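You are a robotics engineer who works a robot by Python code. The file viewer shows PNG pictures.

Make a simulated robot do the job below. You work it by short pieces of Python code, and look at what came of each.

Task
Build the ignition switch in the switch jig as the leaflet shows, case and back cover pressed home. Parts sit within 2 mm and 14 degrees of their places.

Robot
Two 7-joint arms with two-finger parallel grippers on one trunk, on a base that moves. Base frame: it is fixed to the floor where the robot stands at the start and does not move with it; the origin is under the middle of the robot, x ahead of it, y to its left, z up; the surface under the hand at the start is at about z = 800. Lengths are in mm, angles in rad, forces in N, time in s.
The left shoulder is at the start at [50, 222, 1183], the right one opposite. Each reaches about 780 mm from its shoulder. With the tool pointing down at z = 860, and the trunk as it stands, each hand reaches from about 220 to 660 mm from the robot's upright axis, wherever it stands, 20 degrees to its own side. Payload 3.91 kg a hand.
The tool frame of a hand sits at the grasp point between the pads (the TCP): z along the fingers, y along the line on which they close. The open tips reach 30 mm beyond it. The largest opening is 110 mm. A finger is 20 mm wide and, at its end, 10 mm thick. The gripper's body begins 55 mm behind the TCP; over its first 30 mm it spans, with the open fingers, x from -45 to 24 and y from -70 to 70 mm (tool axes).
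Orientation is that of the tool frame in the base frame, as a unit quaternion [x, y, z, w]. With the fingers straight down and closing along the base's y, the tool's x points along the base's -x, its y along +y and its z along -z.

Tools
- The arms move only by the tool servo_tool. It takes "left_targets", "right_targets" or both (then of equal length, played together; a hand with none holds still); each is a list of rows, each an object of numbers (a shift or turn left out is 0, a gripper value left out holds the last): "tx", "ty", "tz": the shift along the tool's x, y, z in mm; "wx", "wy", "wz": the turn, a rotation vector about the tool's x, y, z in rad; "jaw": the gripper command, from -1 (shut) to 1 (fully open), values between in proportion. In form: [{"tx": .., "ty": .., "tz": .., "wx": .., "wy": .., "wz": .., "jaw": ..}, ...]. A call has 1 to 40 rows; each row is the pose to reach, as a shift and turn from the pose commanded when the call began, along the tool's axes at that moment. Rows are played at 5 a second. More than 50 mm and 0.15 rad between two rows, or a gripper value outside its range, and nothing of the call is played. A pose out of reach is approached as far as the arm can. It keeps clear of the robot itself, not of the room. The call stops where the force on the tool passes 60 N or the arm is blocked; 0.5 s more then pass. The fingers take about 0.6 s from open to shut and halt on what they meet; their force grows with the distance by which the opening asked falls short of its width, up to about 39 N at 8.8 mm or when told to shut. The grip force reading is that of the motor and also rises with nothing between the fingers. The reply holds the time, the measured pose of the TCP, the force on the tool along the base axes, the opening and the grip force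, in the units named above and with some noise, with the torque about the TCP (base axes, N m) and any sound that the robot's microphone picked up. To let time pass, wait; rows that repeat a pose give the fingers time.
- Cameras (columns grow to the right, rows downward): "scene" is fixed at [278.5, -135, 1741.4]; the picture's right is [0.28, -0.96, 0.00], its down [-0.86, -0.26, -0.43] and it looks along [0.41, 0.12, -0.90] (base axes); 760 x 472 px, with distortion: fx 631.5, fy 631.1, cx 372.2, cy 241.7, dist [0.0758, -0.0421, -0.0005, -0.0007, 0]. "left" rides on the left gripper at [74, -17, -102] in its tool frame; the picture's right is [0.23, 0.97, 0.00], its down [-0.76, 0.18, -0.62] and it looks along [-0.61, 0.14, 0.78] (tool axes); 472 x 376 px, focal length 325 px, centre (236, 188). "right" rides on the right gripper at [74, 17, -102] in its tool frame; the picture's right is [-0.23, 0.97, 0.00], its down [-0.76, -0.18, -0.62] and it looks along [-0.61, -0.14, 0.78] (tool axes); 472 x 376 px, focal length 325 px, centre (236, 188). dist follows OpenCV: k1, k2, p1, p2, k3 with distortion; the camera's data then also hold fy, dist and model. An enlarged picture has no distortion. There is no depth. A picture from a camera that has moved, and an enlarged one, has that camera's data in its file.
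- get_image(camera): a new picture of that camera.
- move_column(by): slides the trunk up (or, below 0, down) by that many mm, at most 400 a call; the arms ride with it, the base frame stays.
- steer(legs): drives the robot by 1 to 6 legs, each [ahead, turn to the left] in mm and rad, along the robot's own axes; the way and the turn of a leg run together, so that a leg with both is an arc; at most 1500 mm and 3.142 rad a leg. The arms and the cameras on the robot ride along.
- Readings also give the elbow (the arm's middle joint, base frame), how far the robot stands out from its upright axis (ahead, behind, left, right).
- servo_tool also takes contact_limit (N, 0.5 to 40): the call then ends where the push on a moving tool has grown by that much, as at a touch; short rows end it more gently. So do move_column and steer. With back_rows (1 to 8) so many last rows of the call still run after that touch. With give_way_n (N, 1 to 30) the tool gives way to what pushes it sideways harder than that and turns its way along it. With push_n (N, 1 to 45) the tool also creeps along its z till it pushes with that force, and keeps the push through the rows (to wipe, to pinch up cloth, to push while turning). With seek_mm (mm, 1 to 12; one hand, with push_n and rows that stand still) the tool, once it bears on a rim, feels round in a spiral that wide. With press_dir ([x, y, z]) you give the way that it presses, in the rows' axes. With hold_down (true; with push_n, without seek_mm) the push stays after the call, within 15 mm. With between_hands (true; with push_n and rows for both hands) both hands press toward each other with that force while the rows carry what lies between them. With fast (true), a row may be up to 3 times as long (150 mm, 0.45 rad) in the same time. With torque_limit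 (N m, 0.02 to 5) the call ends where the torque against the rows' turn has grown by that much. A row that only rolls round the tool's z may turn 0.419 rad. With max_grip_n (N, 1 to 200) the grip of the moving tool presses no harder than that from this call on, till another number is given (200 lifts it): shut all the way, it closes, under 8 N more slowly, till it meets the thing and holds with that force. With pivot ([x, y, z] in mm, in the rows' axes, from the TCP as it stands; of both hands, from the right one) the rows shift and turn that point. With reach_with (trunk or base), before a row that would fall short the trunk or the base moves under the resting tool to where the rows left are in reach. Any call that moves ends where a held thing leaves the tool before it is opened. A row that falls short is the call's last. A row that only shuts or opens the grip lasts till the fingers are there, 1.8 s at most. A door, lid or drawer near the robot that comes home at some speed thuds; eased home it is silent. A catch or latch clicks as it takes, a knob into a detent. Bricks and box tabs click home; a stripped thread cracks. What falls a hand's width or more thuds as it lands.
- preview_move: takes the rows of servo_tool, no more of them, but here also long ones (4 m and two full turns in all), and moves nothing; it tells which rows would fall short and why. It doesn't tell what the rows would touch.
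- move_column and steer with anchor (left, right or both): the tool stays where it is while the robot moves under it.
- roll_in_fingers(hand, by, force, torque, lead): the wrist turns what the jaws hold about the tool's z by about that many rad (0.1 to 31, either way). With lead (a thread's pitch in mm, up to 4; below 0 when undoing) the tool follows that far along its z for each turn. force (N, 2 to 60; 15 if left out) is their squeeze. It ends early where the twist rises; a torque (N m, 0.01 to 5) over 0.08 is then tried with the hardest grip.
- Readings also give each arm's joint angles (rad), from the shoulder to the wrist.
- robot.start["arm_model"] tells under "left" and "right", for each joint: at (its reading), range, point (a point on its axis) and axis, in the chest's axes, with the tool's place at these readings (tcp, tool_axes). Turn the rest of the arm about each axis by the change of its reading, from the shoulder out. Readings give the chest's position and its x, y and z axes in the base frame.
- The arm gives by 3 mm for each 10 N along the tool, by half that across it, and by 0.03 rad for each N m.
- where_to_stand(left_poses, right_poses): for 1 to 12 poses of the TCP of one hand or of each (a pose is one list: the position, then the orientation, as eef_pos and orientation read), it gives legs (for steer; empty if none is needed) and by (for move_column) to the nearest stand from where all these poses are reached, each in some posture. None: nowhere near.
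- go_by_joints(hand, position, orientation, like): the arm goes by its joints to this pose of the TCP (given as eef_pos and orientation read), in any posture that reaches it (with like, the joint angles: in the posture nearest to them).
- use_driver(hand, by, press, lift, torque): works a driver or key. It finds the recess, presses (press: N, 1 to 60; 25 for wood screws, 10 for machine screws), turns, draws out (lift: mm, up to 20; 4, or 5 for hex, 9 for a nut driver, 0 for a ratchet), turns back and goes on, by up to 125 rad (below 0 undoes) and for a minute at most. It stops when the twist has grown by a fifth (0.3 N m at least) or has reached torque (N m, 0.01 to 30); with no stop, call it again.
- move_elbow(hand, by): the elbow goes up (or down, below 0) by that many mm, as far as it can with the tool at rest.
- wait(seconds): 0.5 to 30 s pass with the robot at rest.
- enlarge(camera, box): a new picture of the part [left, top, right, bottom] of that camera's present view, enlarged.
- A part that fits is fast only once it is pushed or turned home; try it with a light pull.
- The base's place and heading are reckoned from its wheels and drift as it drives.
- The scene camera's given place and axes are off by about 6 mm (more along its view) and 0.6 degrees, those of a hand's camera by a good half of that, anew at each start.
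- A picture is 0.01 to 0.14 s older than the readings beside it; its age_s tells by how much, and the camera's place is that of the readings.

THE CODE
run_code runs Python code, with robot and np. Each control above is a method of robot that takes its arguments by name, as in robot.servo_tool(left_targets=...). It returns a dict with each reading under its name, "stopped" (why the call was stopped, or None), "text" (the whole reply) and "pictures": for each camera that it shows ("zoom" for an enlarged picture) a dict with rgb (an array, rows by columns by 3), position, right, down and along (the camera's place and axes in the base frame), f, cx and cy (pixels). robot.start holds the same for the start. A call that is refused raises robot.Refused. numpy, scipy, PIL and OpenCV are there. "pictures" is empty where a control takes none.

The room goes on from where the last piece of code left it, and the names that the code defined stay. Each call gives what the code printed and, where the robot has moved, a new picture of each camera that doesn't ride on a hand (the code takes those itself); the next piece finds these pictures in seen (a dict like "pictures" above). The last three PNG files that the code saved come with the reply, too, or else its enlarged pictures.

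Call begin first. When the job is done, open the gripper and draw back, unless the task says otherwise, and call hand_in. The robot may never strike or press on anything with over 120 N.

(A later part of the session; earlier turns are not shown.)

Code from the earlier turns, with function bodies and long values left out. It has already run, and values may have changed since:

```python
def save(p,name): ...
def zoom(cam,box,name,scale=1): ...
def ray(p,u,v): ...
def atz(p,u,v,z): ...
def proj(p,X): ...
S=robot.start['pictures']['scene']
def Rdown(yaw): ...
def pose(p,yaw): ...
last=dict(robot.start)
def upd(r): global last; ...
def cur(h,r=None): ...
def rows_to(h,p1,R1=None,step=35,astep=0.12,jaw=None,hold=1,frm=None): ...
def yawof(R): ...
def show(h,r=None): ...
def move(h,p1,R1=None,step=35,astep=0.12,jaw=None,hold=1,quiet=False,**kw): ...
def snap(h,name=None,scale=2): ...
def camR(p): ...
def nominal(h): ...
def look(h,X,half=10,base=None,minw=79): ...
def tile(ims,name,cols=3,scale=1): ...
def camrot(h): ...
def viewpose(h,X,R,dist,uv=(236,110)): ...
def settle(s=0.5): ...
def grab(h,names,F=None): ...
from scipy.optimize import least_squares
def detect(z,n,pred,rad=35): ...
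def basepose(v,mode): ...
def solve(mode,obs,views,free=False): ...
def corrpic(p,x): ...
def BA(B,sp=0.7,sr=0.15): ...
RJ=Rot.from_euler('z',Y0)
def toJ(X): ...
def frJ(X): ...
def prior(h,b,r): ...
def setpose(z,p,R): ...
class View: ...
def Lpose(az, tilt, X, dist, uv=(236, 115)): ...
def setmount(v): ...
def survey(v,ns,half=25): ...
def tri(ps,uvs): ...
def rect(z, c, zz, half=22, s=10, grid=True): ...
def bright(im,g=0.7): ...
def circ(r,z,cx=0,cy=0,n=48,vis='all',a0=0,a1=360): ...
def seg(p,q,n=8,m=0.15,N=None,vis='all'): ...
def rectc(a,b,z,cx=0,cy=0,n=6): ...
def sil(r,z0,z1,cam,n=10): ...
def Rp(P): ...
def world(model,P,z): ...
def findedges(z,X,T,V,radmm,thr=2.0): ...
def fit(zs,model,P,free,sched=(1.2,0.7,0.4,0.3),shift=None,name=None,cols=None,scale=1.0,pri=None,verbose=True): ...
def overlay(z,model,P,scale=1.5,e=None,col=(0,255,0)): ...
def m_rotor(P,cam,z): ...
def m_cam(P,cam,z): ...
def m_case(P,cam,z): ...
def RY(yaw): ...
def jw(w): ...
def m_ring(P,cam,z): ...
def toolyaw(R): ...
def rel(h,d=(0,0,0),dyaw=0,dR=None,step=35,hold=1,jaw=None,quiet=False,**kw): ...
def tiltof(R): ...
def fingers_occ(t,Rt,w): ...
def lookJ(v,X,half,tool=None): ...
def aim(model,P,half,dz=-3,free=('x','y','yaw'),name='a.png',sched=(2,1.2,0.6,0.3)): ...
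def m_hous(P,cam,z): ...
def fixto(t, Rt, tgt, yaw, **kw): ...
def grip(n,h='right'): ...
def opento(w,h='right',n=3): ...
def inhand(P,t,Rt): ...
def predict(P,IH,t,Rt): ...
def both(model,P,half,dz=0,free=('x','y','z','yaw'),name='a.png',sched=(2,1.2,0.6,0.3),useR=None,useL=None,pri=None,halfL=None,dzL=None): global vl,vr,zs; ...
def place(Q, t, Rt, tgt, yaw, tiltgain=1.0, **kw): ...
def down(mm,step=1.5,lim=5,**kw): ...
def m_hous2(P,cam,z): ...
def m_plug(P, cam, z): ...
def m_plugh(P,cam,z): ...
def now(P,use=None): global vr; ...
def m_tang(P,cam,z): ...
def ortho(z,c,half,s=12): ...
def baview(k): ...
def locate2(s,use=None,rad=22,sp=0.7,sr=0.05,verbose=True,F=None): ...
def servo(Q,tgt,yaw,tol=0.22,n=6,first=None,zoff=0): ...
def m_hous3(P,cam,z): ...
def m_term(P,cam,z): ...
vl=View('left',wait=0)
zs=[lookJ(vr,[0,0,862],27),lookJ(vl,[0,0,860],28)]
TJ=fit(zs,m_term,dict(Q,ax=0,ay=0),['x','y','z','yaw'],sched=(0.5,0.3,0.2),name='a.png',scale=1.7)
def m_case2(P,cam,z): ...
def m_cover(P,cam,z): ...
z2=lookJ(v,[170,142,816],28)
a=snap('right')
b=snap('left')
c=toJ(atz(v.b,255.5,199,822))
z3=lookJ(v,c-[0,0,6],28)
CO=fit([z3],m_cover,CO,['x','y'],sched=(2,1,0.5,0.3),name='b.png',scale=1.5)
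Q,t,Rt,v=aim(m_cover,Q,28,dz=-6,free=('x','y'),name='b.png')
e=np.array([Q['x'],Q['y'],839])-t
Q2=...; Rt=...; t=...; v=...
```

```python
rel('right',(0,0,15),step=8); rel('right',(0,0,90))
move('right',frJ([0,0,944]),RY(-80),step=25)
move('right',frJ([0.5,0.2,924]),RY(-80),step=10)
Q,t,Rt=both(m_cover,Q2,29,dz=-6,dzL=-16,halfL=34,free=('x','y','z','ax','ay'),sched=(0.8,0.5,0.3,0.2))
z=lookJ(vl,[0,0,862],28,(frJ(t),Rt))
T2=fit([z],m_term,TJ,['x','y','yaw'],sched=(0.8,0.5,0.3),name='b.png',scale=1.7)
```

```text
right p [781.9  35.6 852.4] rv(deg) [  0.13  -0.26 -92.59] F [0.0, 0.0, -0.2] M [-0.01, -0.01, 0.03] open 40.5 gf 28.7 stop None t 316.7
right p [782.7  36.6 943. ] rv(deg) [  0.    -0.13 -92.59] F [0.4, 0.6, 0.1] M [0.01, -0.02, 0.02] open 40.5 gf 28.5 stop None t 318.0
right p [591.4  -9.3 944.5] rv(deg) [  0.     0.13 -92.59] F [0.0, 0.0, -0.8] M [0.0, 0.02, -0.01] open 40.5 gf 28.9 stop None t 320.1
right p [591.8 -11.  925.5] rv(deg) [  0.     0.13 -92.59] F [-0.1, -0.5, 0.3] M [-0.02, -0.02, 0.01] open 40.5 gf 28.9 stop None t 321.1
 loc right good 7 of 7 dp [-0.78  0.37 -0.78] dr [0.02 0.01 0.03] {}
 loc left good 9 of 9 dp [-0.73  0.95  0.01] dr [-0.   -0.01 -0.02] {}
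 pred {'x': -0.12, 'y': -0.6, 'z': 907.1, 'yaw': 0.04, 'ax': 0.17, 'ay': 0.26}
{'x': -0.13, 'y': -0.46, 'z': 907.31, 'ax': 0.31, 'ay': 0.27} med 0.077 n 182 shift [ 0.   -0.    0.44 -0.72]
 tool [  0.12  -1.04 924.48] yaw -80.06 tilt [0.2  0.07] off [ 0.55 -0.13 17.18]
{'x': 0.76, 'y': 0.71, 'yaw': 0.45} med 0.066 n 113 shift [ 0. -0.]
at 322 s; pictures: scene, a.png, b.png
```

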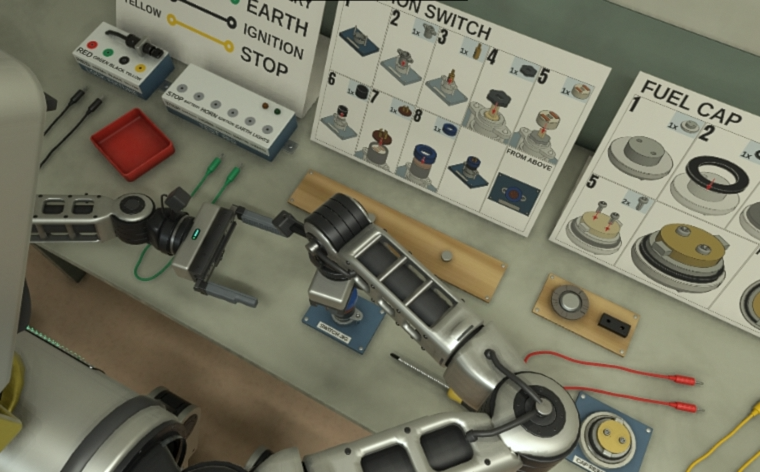

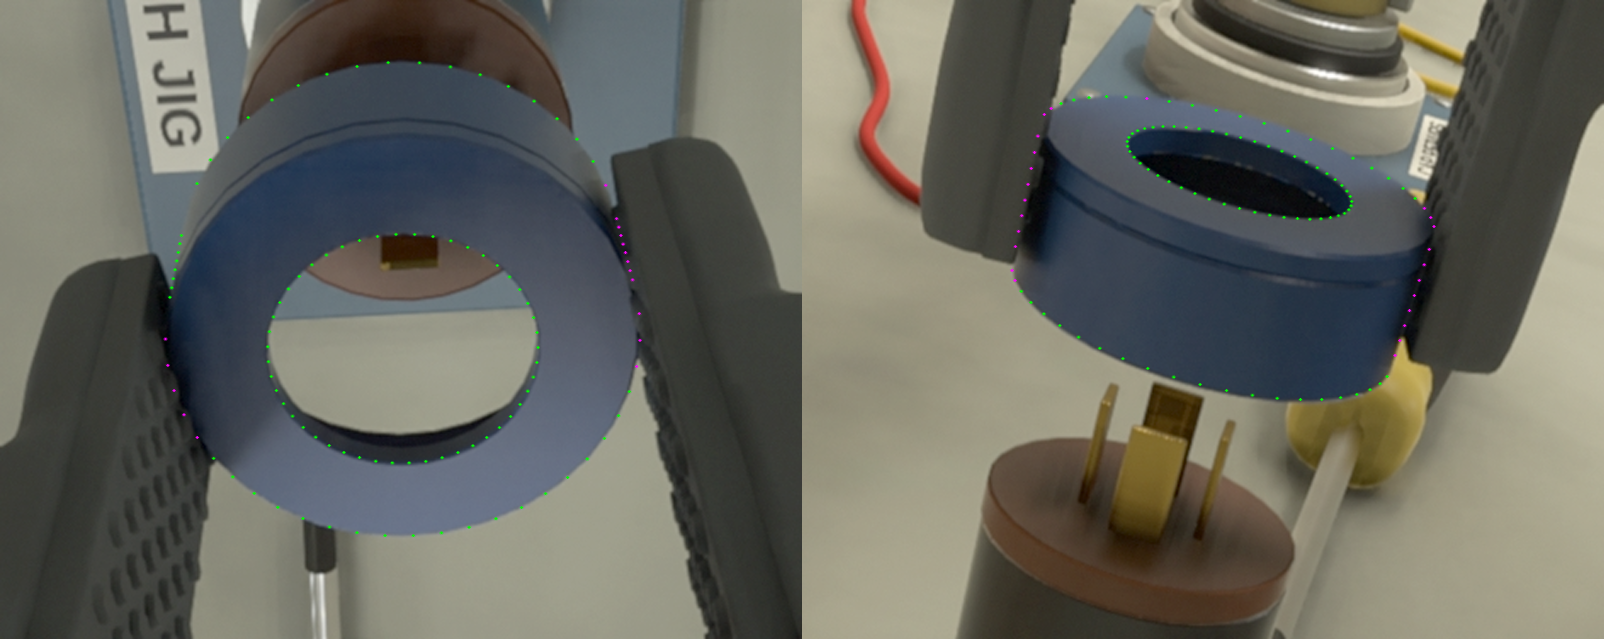

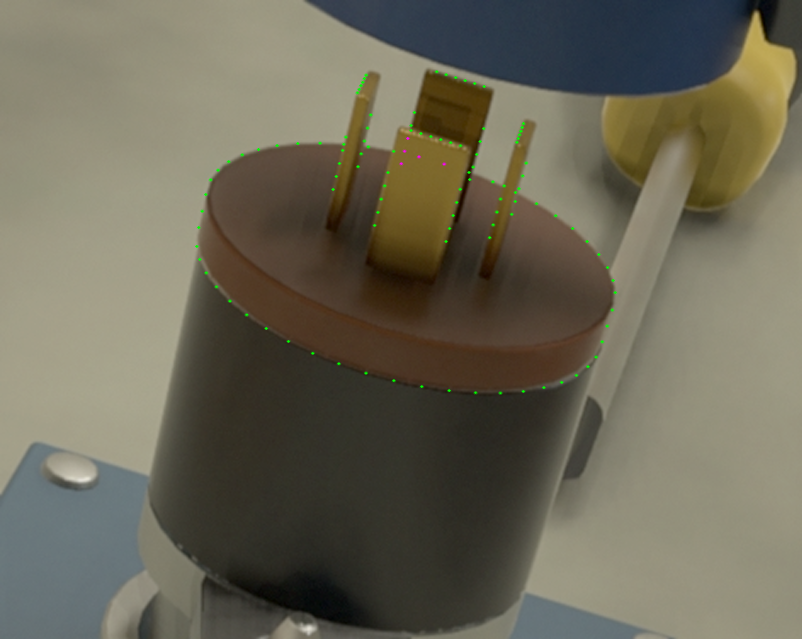

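```python
def fit0(zs,model,P,free,sched=(1.2,0.7,0.4,0.3),name=None,scale=1.7,**kw):
    P=dict(P)
    for rad in sched:
        E=[findedges(z,*world(model,P,z),rad) for z in zs]
        def res(x):
            Q=dict(P); Q.update(zip(free,x))
            return np.concatenate([(((proj(z,world(model,Q,z)[0])-tg)*nn).sum(1)*sc)[ok] for z,(ok,tg,nn,sc) in zip(zs,E)])
        s=least_squares(res,[P[k] for k in free],loss='cauchy',f_scale=max(0.1,rad/3)); P.update(zip(free,map(float,s.x)))
    print({k:round(P[k],2) for k in free},'med',round(float(np.median(np.abs(s.fun))),3),'n',len(s.fun))
    if name: tile([overlay(z,model,P,scale,e) for z,e in zip(zs,E)],name,cols=2)
    return P
fit_old=fit; fit=fit0
Q=fit(zs,m_cover,Q,['x','y','z','ax','ay','r','ri','zb'],sched=(1.5,1,0.6,0.4,0.3),name='b.png')
IH=inhand(Q,t,Rt); print(IH['off'])
tg=[0.7,0.55]
place(Q,t,Rt,tg+[898],None,tiltgain=0.7,step=2,contact_limit=3)
Q,t,Rt=now(Q)
rel('right',(tg[0]-Q['x'],tg[1]-Q['y'],886.7-Q['z']),step=1.5,contact_limit=3)
Q,t,Rt=servo(Q,tg+[886.7],None,tol=0.3,n=5,zoff=-15)
Q,t,Rt=both(m_cover,Q,29,dz=-6,dzL=-14,halfL=30,free=('x','y','z'),sched=(0.5,0.3,0.2))
```

```text
{'x': -0.1, 'y': -1.07, 'z': 906.47, 'ax': 0.3, 'ay': 0.39, 'r': 20.94, 'ri': 12.05, 'zb': -14.8} med 0.069 n 178
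[-0.06 -0.21 18.02]
 step [ 0.71  1.68 -8.47] [-0.21 -0.27  0.  ]
right p [591.6  -8.6 916.3] rv(deg) [ -0.13  -0.13 -92.59] F [0.2, 0.2, 0.1] M [-0.01, -0.01, -0.02] open 40.5 gf 28.7 stop None t 323.1
 loc right good 6 of 6 dp [-0.11  0.34  0.26] dr [0.   0.   0.01] {}
 now {'x': 1.32, 'y': 1.63, 'z': 898.24, 'yaw': 0.04, 'ax': -0.06, 'ay': 0.23}
right p [591.1  -9.6 904.4] rv(deg) [ -0.13  -0.13 -92.59] F [-0.4, 0.6, 0.4] M [-0.02, -0.01, -0.03] open 40.5 gf 28.3 stop None t 325.7
 loc right good 6 of 6 dp [0.11 0.09 0.14] dr [-0.01  0.   -0.03] {}
 now {'x': 0.75, 'y': -0.37, 'z': 886.53, 'yaw': 0.07, 'ax': -0.07, 'ay': 0.23}
  err [0.01 0.93 0.17] 0
 loc right good 6 of 6 dp [-0.01  0.64  0.6 ] dr [-0.    0.   -0.03] {}
 now {'x': 0.17, 'y': 0.39, 'z': 886.54, 'yaw': 0.06, 'ax': 0.0, 'ay': 0.17}
  err [0.57 0.16 0.16] 0
 loc right good 6 of 6 dp [0.37 0.74 0.49] dr [ 0.   -0.   -0.01] {}
 now {'x': 1.17, 'y': 0.92, 'z': 886.54, 'yaw': 0.05, 'ax': 0.01, 'ay': 0.23}
  err [-0.41 -0.37  0.16] 0
 loc right good 6 of 6 dp [0.65 0.42 0.71] dr [-0.01 -0.01 -0.01] {}
 now {'x': 0.7, 'y': 0.58, 'z': 886.56, 'yaw': 0.04, 'ax': -0.0, 'ay': 0.23}
  err [ 0.07 -0.03  0.14] 0
 loc right good 6 of 6 dp [0.64 0.38 0.67] dr [-0.01 -0.01 -0.01] {}
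 loc left good 9 of 9 dp [-0.72  0.96 -0.09] dr [-0.03  0.02 -0.01] {}
 pred {'x': 0.69, 'y': 0.63, 'z': 886.57, 'yaw': 0.04, 'ax': -0.0, 'ay': 0.23}
{'x': 0.68, 'y': 0.61, 'z': 886.5} med 0.044 n 179
 tool [  0.86   0.76 904.58] yaw -80.06 tilt [-0.1  -0.08] off [-0.08 -0.23 18.08]
at 331 s; pictures: scene, b.png, a.png
```

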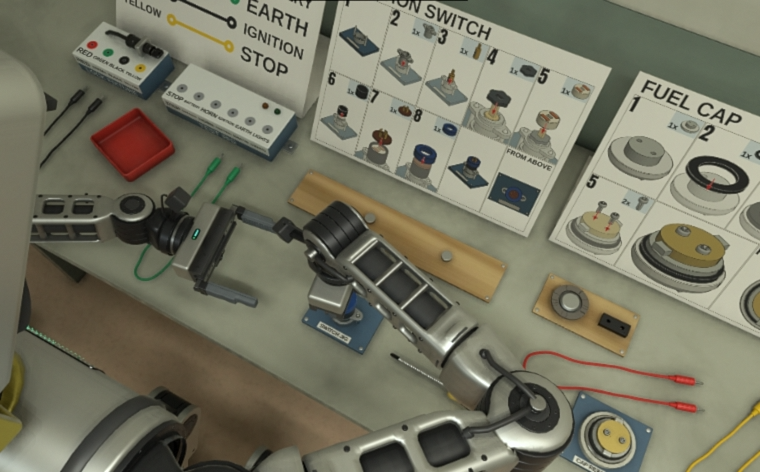

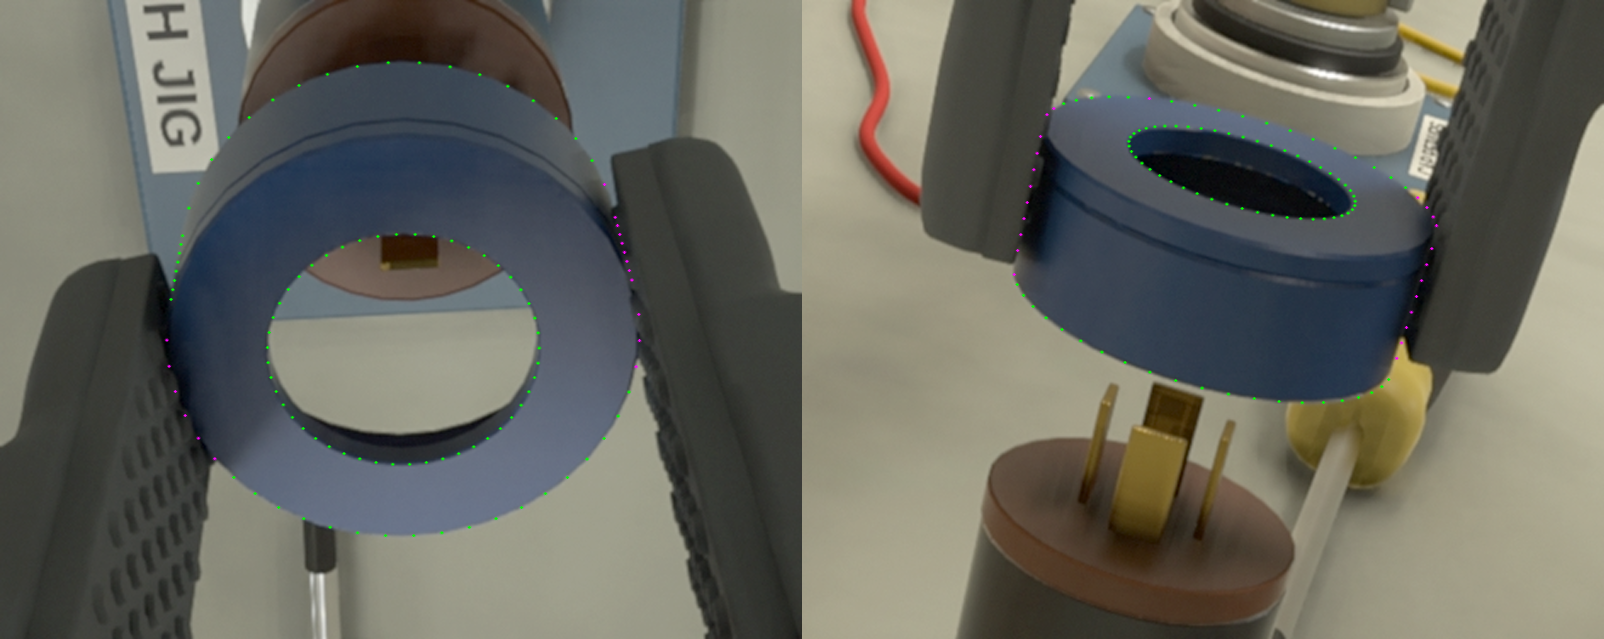

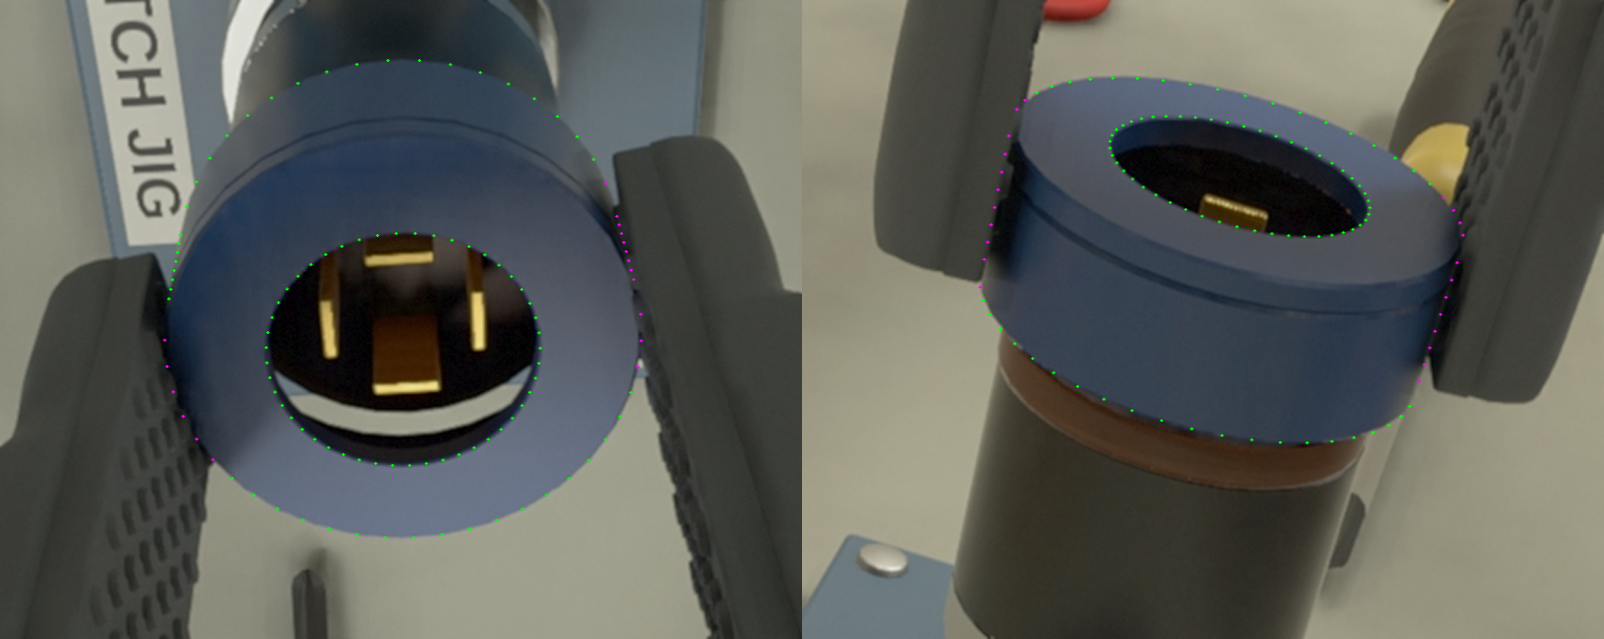

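```python
IH=inhand(Q,t,Rt)
r=down(5,step=0.5,lim=4); Q,t,Rt=now(Q)
if not r['stopped']:
    rel('right',(0.6*(0.5-Q['x']),0.6*(0.3-Q['y']),-5),step=0.5,contact_limit=4); r=last; print([l for l in r['text'].split('\n') if 'heard' in l]); Q,t,Rt=now(Q)
if not r['stopped']:
    r=down(Q['z']-872.5+2.5,step=0.5,lim=5)
Q,t,Rt=both(m_cover,Q,29,dz=-6,dzL=-14,halfL=30,free=('x','y','z'),sched=(0.5,0.3,0.2)); show('right')
```

```text
right p [591.   -9.  900.1] rv(deg) [ -0.13  -0.13 -92.59] F [0.0, -0.6, -1.1] M [-0.04, -0.01, 0.0] open 40.5 gf 28.9 stop None t 333.1
 loc right good 6 of 6 dp [-0.16  0.03 -0.39] dr [ 0.    0.   -0.02] {}
 now {'x': 0.67, 'y': 0.65, 'z': 882.27, 'yaw': 0.06, 'ax': -0.02, 'ay': 0.19}
right p [591.   -9.5 895.8] rv(deg) [ -0.13  -0.13 -92.59] F [0.1, -1.3, -0.3] M [0.0, -0.01, 0.04] open 40.5 gf 28.9 stop None t 336.3
[]
 loc right good 6 of 6 dp [-0.25 -0.02 -0.62] dr [ 0.    0.   -0.03] {}
 now {'x': 0.55, 'y': 0.81, 'z': 877.34, 'yaw': 0.08, 'ax': -0.09, 'ay': 0.25}
right p [590.3  -7.9 891.4] rv(deg) [ -0.13  -0.26 -92.59] F [-0.3, -0.8, 0.8] M [-0.04, 0.0, -0.02] open 40.5 gf 29.1 stop stopped in row 14 (right hand): the force on the tool changed by as much as was asked; the commanded pose now lies on the row's line, as far along as the tool got t 340.2
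   ['heard: snap', "stopped in row 14 (right hand): the force on the tool changed by as much as was asked; the commanded pose now lies on the row's line, as far along as the tool got"]
 loc right good 6 of 6 dp [ 0.15 -0.69 -0.57] dr [-0.01 -0.    0.01] {}
 loc left good 9 of 9 dp [-0.73  0.98 -0.13] dr [-0.03  0.01  0.  ] {}
 pred {'x': 0.4, 'y': 0.33, 'z': 872.49, 'yaw': 0.0, 'ax': -0.09, 'ay': 0.1}
{'x': 0.43, 'y': 0.38, 'z': 872.54} med 0.045 n 171
 tool [  0.54   0.5  890.57] yaw -80.1 tilt [-0.19 -0.22] off [-0.03 -0.18 18.04]
right p [590.2  -7.9 891.4] rv(deg) [ -0.13  -0.26 -92.59] F [0.9, -1.5, 1.2] M [-0.05, -0.03, -0.03] open 40.5 gf 28.9 stop None t 340.8
at 341 s; pictures: scene, a.png
```

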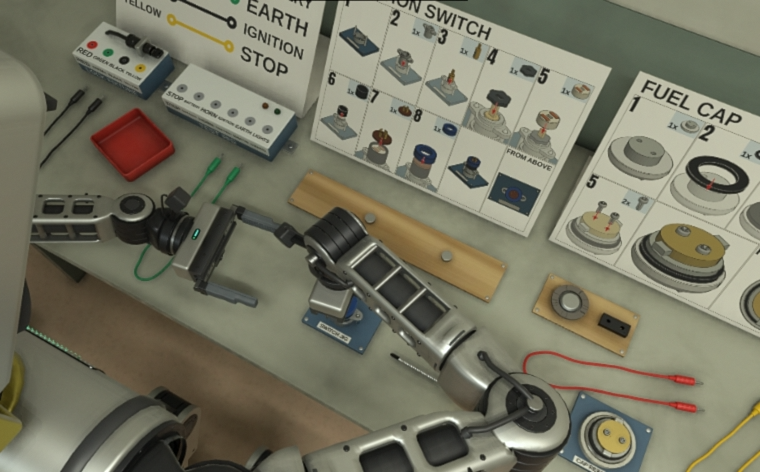

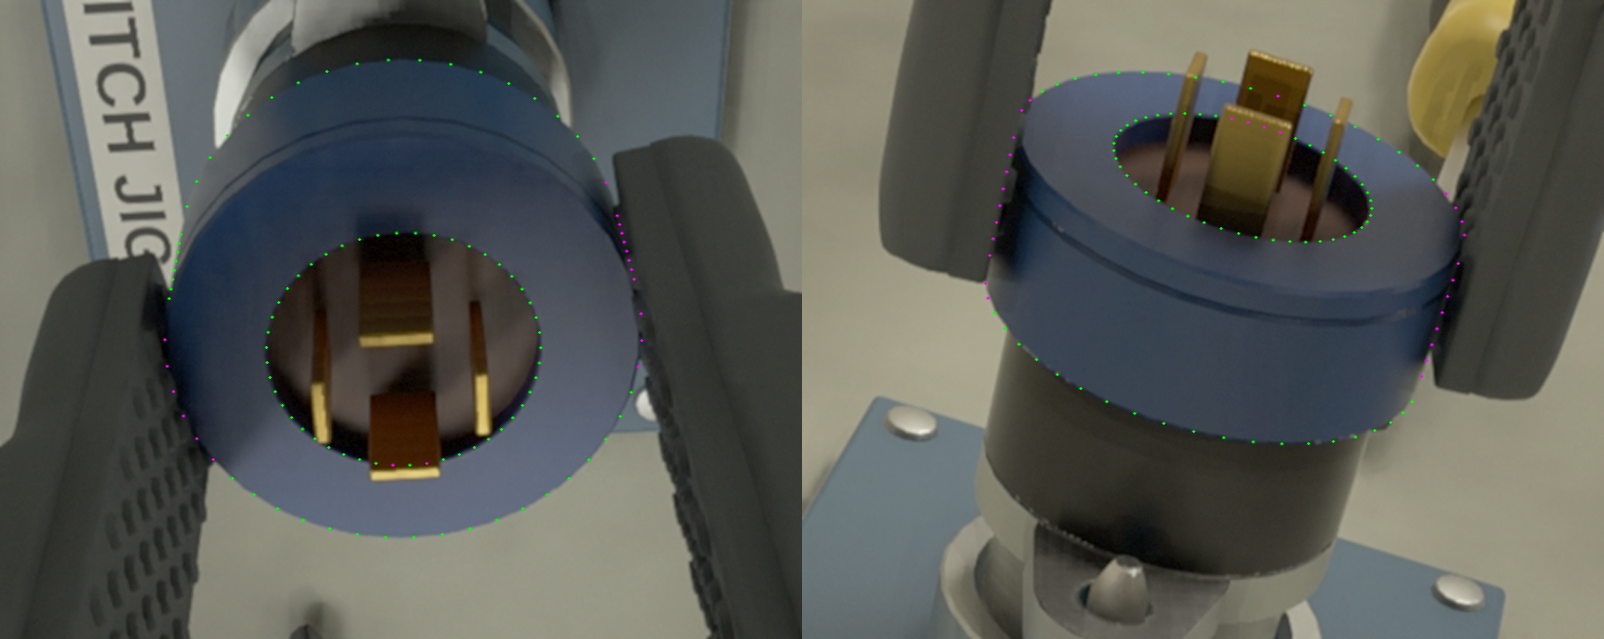

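```python
IH=inhand(Q,t,Rt)
def lz(): 
    global vl
    vl=View('left'); return lookJ(vl,[0,0,850],34)
za=lz()
r=down(7,step=0.7,lim=18); Q1,t,Rt=now(Q)
r=upd(robot.servo_tool(right_targets=[dict(tz=-float(a)) for a in (1,2,3,4,5,6,6)])); show('right'); Q1,t,Rt=now(Q)
r=down(-(874.5-Q1['z']),step=0.5,lim=4); Q1,t,Rt=now(Q)
zb=lz(); show('right')
tile([bright(za['rgb']),bright(zb['rgb'])],'a.png',cols=2,scale=1.7)
```

```text
loc left good 9 of 9 dp [-0.72  0.92 -0.07] dr [-0.03  0.   -0.03] {}
right p [590.4  -7.7 891.3] rv(deg) [  0.    -0.38 -92.59] F [-2.0, -2.8, 16.7] M [-0.07, 0.09, -0.02] open 40.5 gf 28.5 stop None t 343.7
 loc right good 6 of 6 dp [ 0.08 -0.72 -0.54] dr [-0.01 -0.    0.02] {}
 now {'x': 0.48, 'y': 0.59, 'z': 872.45, 'yaw': 0.06, 'ax': -0.11, 'ay': 0.03}
right p [590.3  -7.8 891.3] rv(deg) [  0.    -0.26 -92.59] F [1.1, -0.6, 2.7] M [-0.01, -0.05, -0.01] open 40.5 gf 29.1 stop None t 345.8
 loc right good 6 of 6 dp [ 0.07 -0.75 -0.51] dr [-0.01 -0.    0.03] {}
 now {'x': 0.41, 'y': 0.46, 'z': 872.52, 'yaw': 0.01, 'ax': -0.03, 'ay': 0.1}
right p [589.8  -9.4 890.4] rv(deg) [  0.    -0.26 -92.68] F [0.0, -1.1, -2.4] M [-0.03, -0.05, -0.03] open 40.5 gf 29.2 stop None t 347.6
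 loc right good 6 of 6 dp [-0.11  0.39 -0.24] dr [ 0.    0.   -0.01] {}
 now {'x': -0.41, 'y': 0.42, 'z': 872.82, 'yaw': 0.03, 'ax': -0.05, 'ay': 0.19}
 loc left good 9 of 9 dp [-0.21  0.95  0.33] dr [-0.01 -0.01 -0.02] {}
right p [589.9  -9.4 890.7] rv(deg) [  0.    -0.26 -92.68] F [-0.4, -0.6, -1.5] M [0.02, -0.01, 0.01] open 40.5 gf 28.4 stop None t 348.8
at 349 s; pictures: scene, a.png
```

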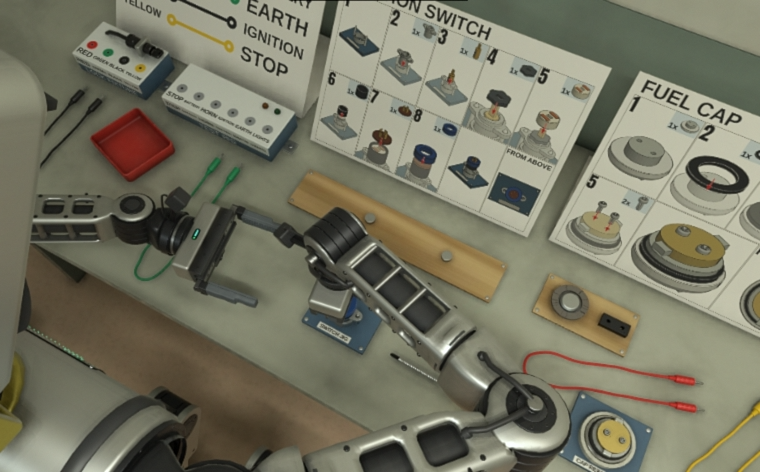

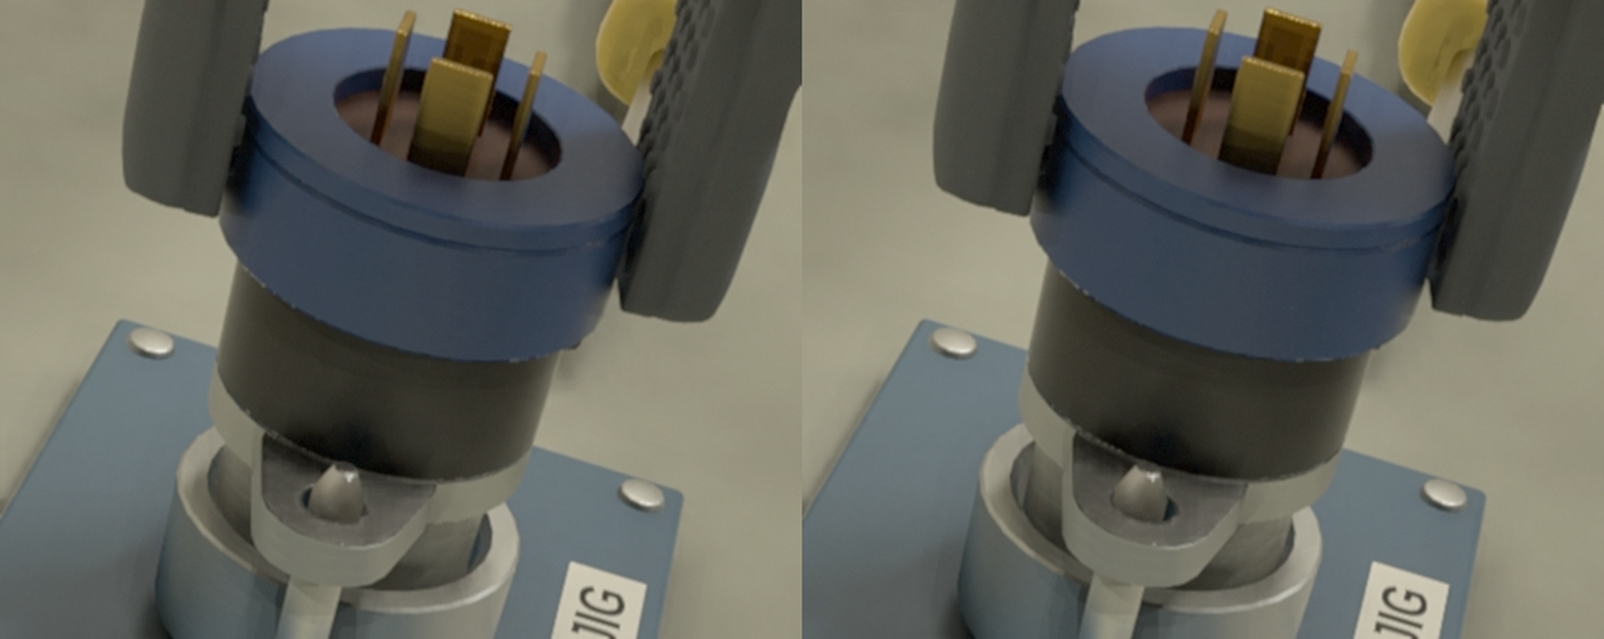

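```python
r=down(-1.5,step=0.5,lim=4); Q1,t,Rt=now(Q)
zb=lz(); show('right')
rel('right',(0.3,-0.3,-(Q1['z']-872.5)-3),step=0.5,contact_limit=6); Q1,t,Rt=now(Q)
zc=lz(); show('right')
tile([bright(zb['rgb']),bright(zc['rgb'])],'a.png',cols=2,scale=1.7)
```

```text
right p [589.9 -10.  893.3] rv(deg) [  0.    -0.26 -92.68] F [0.2, 0.5, -2.5] M [0.02, -0.02, 0.01] open 40.5 gf 28.6 stop None t 349.8
 loc right good 5 of 5 dp [ 0.14  0.64 -0.72] dr [ 0.02 -0.01  0.02] {}
 now {'x': -0.31, 'y': 0.47, 'z': 874.77, 'yaw': -0.01, 'ax': -0.03, 'ay': 0.14}
 loc left good 9 of 9 dp [-0.22  0.95  0.3 ] dr [-0.01 -0.   -0.02] {}
right p [589.8 -10.1 893.2] rv(deg) [  0.    -0.26 -92.68] F [-0.1, -0.3, -1.9] M [0.02, 0.03, 0.0] open 40.5 gf 28.9 stop None t 351.0
right p [592.1  -9.8 891.2] rv(deg) [  0.    -0.26 -92.68] F [0.0, -0.7, 0.5] M [-0.01, 0.02, 0.01] open 40.5 gf 29.0 stop stopped in row 12 (right hand): the force on the tool changed by as much as was asked; the commanded pose now lies on the row's line, as far along as the tool got t 354.1
 loc right good 6 of 6 dp [-1.18  0.36 -0.48] dr [0.01 0.02 0.01] {}
 now {'x': 0.41, 'y': 0.43, 'z': 872.59, 'yaw': 0.01, 'ax': -0.06, 'ay': 0.14}
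 loc left good 9 of 9 dp [-0.19  0.93  0.33] dr [-0.03 -0.01 -0.04] {}
right p [592.1  -9.9 891.2] rv(deg) [  0.    -0.26 -92.68] F [-0.3, 0.1, -0.2] M [0.01, -0.01, -0.01] open 40.5 gf 28.4 stop None t 355.2
at 355 s; pictures: scene, a.png
```

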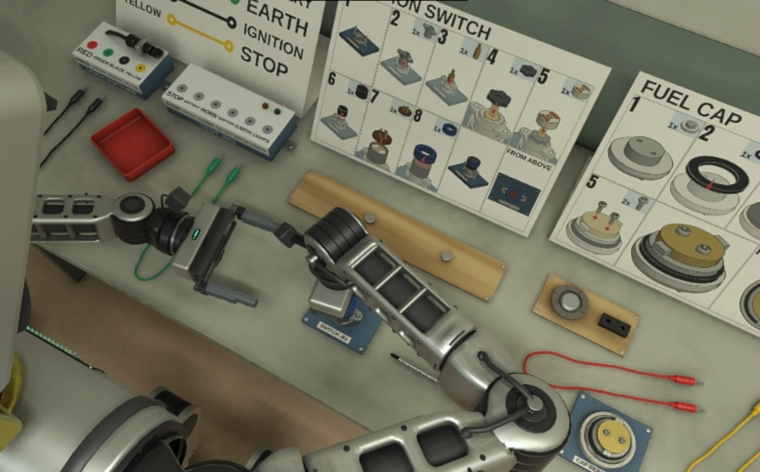

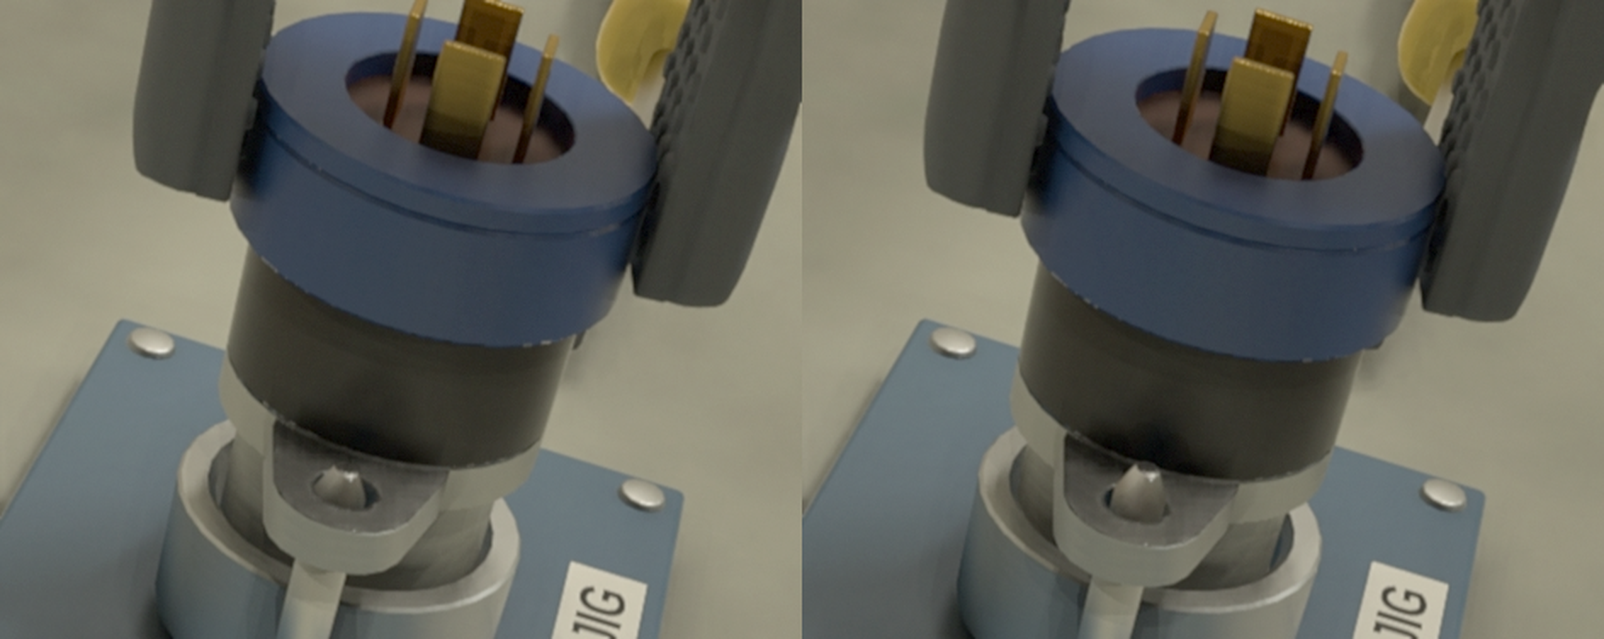

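```python
upd(robot.servo_tool(right_targets=[dict(jaw=jw(w)) for w in (46,54,70,70)])); show('right')
rel('right',(0,0,40),step=15)
move('right',frJ([-5,0,950]),RY(-10),jaw=1)
vr=View('right',wait=2); vl=View('left',wait=0)
zs=[lookJ(vr,[0,0,858],36),lookJ(vl,[0,0,850],40)]
CF=fit(zs,m_cover,dict(Q1),['x','y','z','ax','ay'],sched=(0.6,0.4,0.3),name=None)
def m_blades(P,cam,z): return m_term(P,cam,z)[4:]
TF=fit(zs,m_blades,dict(TJ,x=0.5,y=0.5),['x','y','z','yaw'],sched=(0.6,0.4,0.3),name='b.png')
tile([bright(z['rgb']) for z in zs],'a.png',cols=2,scale=1.7)
```

```text
right p [592.1  -9.8 891.2] rv(deg) [  0.    -0.26 -92.68] F [-0.1, 0.5, 0.2] M [0.01, -0.01, 0.02] open 69.6 gf 0.0 stop None t 356.6
right p [590.9  -9.  929.9] rv(deg) [  0.    -0.26 -92.68] F [0.4, 1.1, 0.3] M [0.0, 0.01, 0.0] open 69.6 gf 0.1 stop None t 357.6
right p [585.2 -10.5 950.7] rv(deg) [ -0.35  -0.12 -22.37] F [-0.5, 0.4, -0.7] M [-0.01, 0.0, 0.0] open 109.3 gf 0.0 stop None t 360.2
 loc right good 10 of 10 dp [0.01 0.2  0.25] dr [-0.   -0.   -0.04] {}
 loc left good 9 of 9 dp [-0.14  1.    0.44] dr [-0.02 -0.01 -0.05] {}
{'x': 0.39, 'y': 0.49, 'z': 872.65, 'ax': 0.47, 'ay': 0.27} med 0.085 n 216
{'x': 0.18, 'y': 0.79, 'z': 869.7, 'yaw': 0.3} med 0.052 n 127
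at 362 s; pictures: scene, b.png, a.png
```

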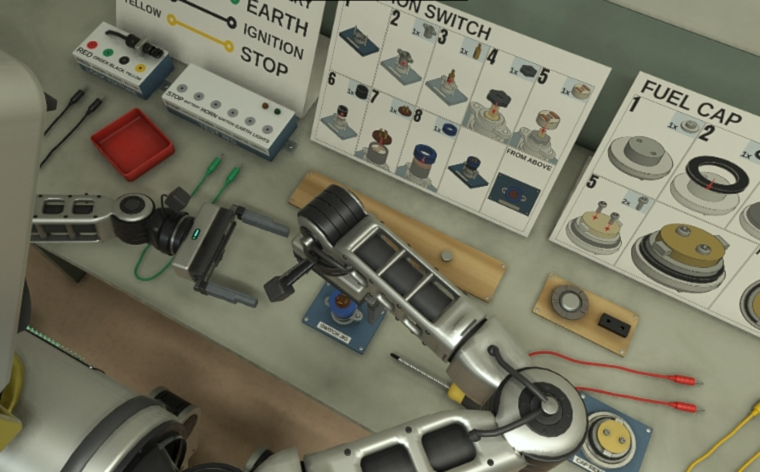

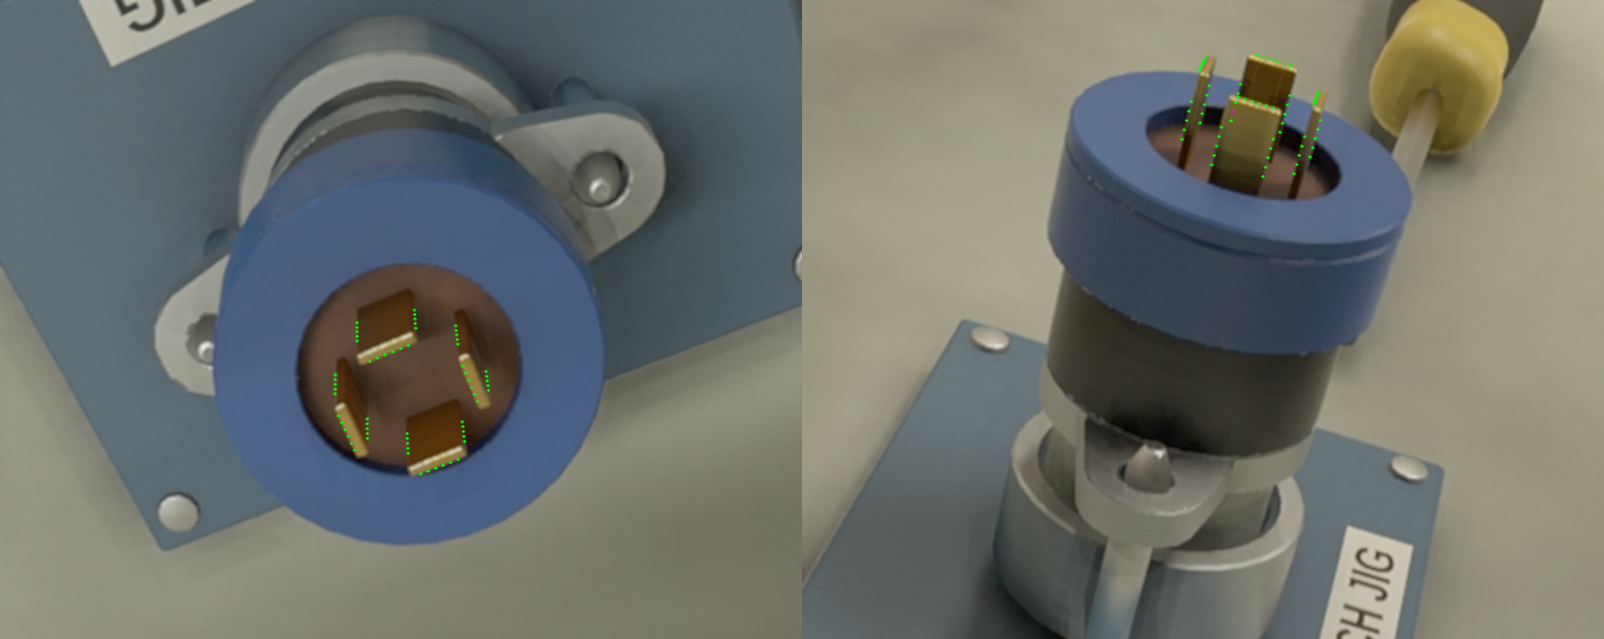

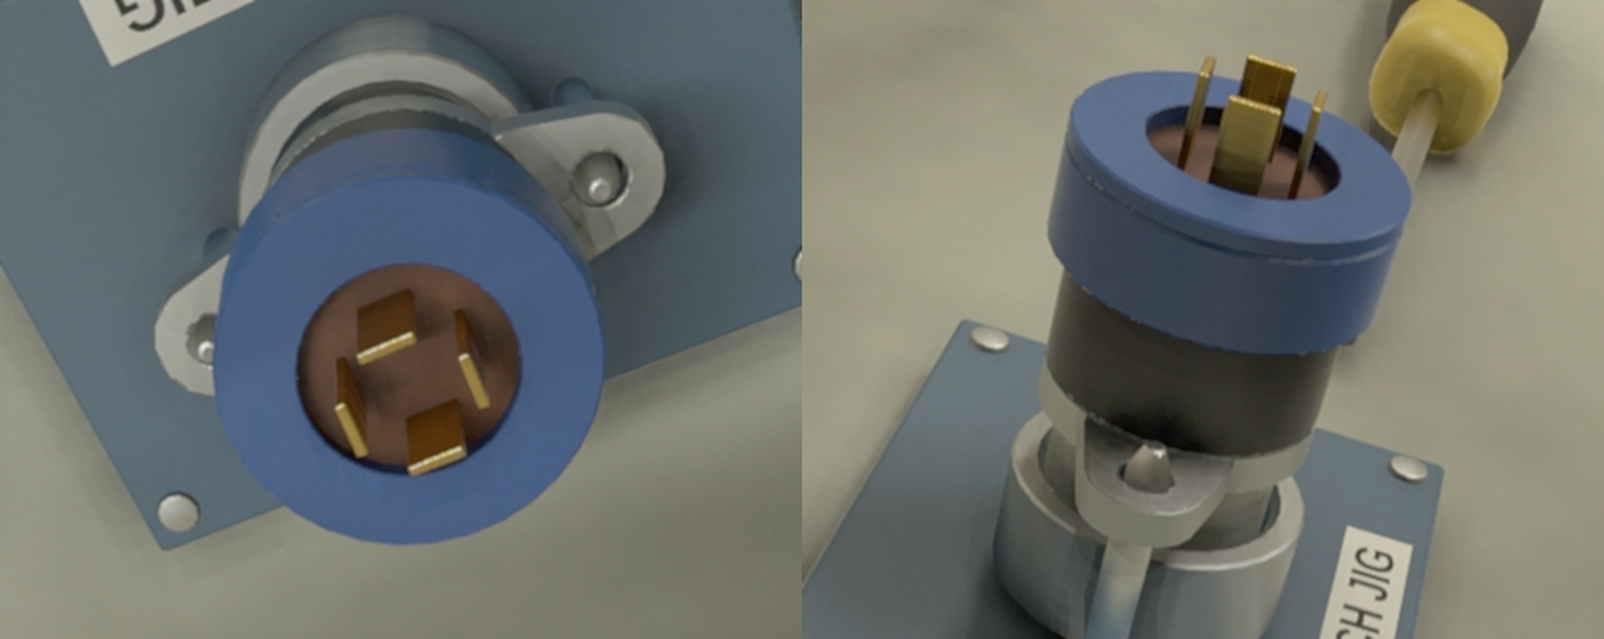

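```python
move('right',frJ([-5,-20,1060]),RY(0))
move('right',frJ([-70,-200,1070]),RY(0))
p,R=cur('left'); move('left',p+[0,0,60],R,contact_limit=8); move('left',p+RJ.apply([0,40,180]),R)
settle(2)
s=snap('scene'); tile([S['rgb'],s['rgb']],'a.png',cols=1,scale=1.3)
zoom('scene',[285,265,410,360],'b.png',1.2)
```

```text
right p [ 583.4  -25.4 1059.3] rv(deg) [  0.23   0.23 -12.4 ] F [0.1, 0.3, 0.5] M [-0.03, 0.02, -0.02] open 109.3 gf 0.1 stop None t 363.6
right p [ 475.9 -191.9 1071.8] rv(deg) [  0.23   0.23 -12.4 ] F [0.4, -0.6, -0.1] M [-0.04, 0.03, -0.03] open 109.3 gf 0.0 stop None t 365.2
left p [607.4 132.8 951.4] rv(deg) [-64.35  67.63  69.28] F [0.6, 0.2, -0.2] M [-0.01, -0.05, -0.02] open 110.1 gf 0.2 stop None t 368.0
left p [ 616.5  172.7 1073. ] rv(deg) [-64.18  67.6   69.24] F [0.5, -0.3, 0.3] M [-0.02, -0.04, 0.01] open 110.1 gf 0.0 stop None t 369.4
at 371 s; pictures: scene, a.png, b.png
```

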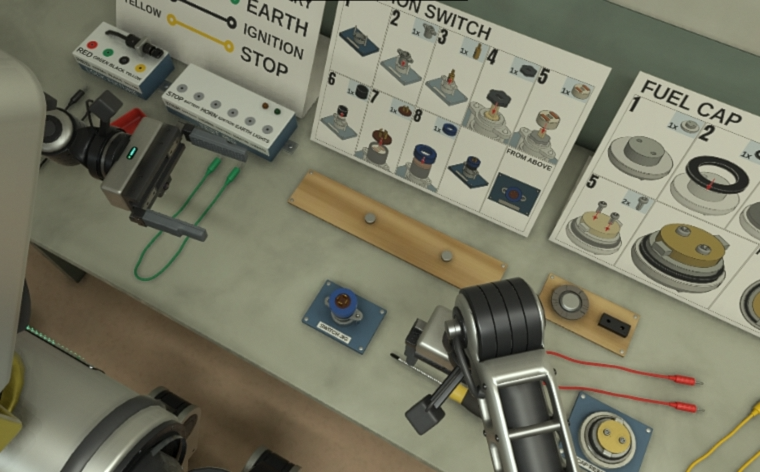

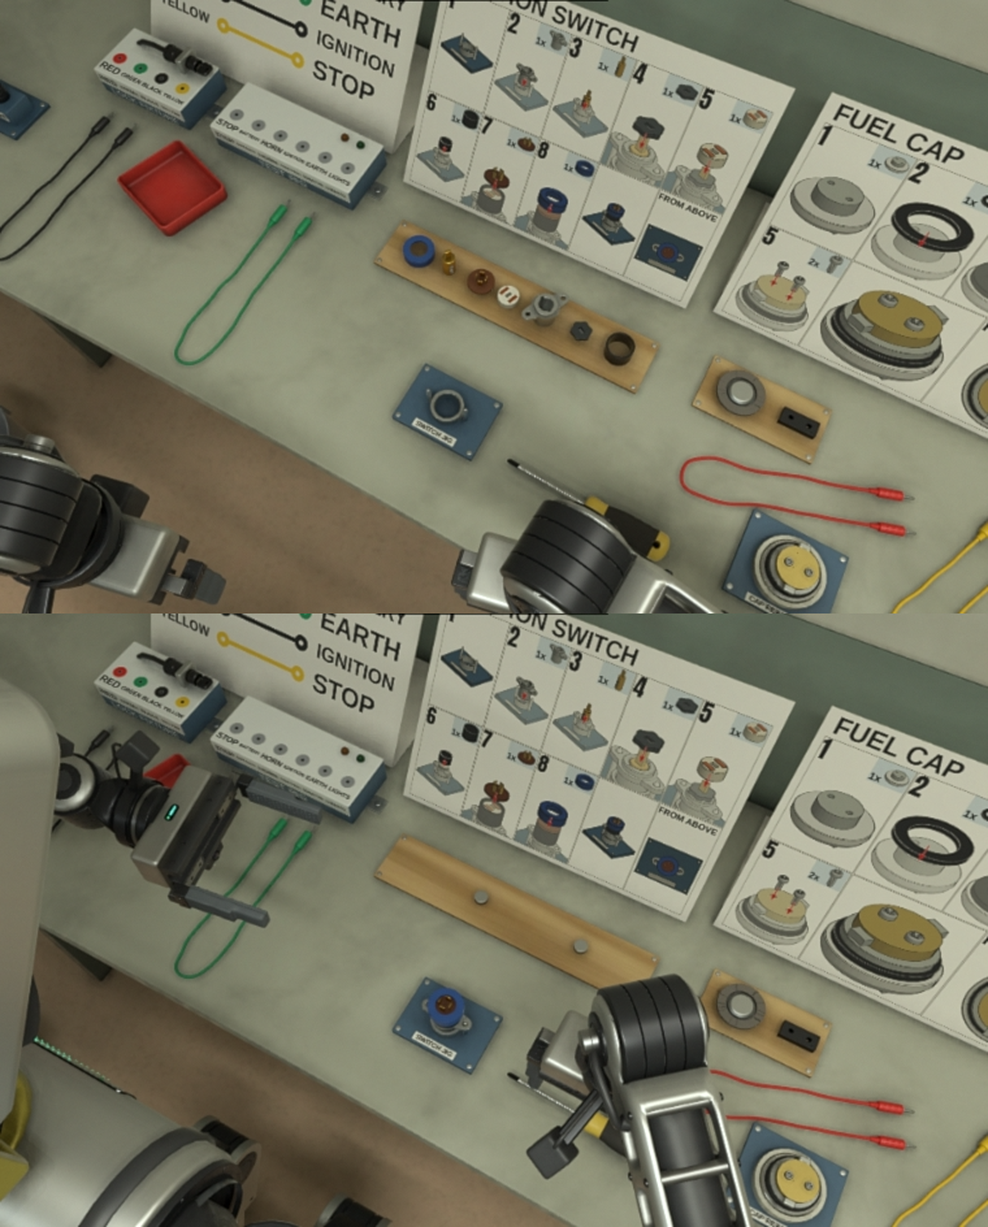

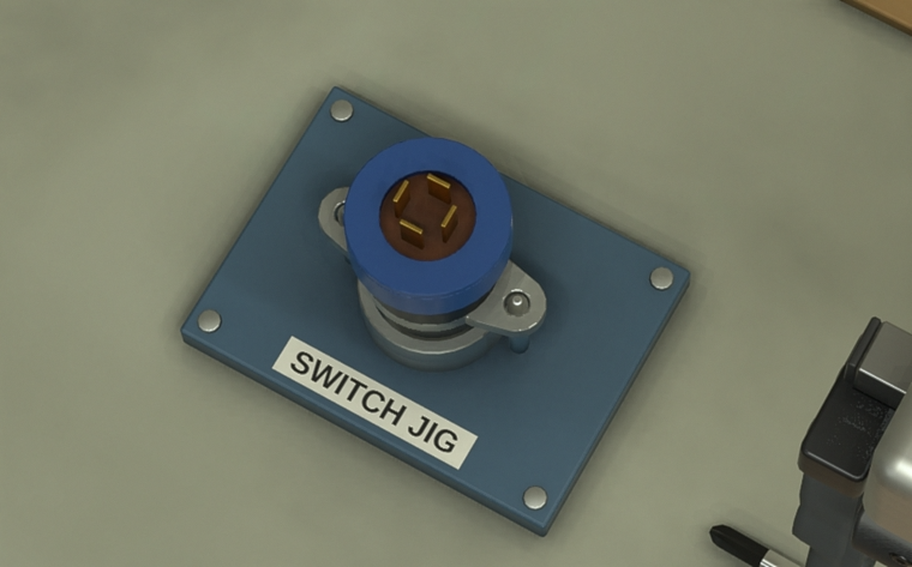

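Request:
hand_in()

```text
Handed in.
```

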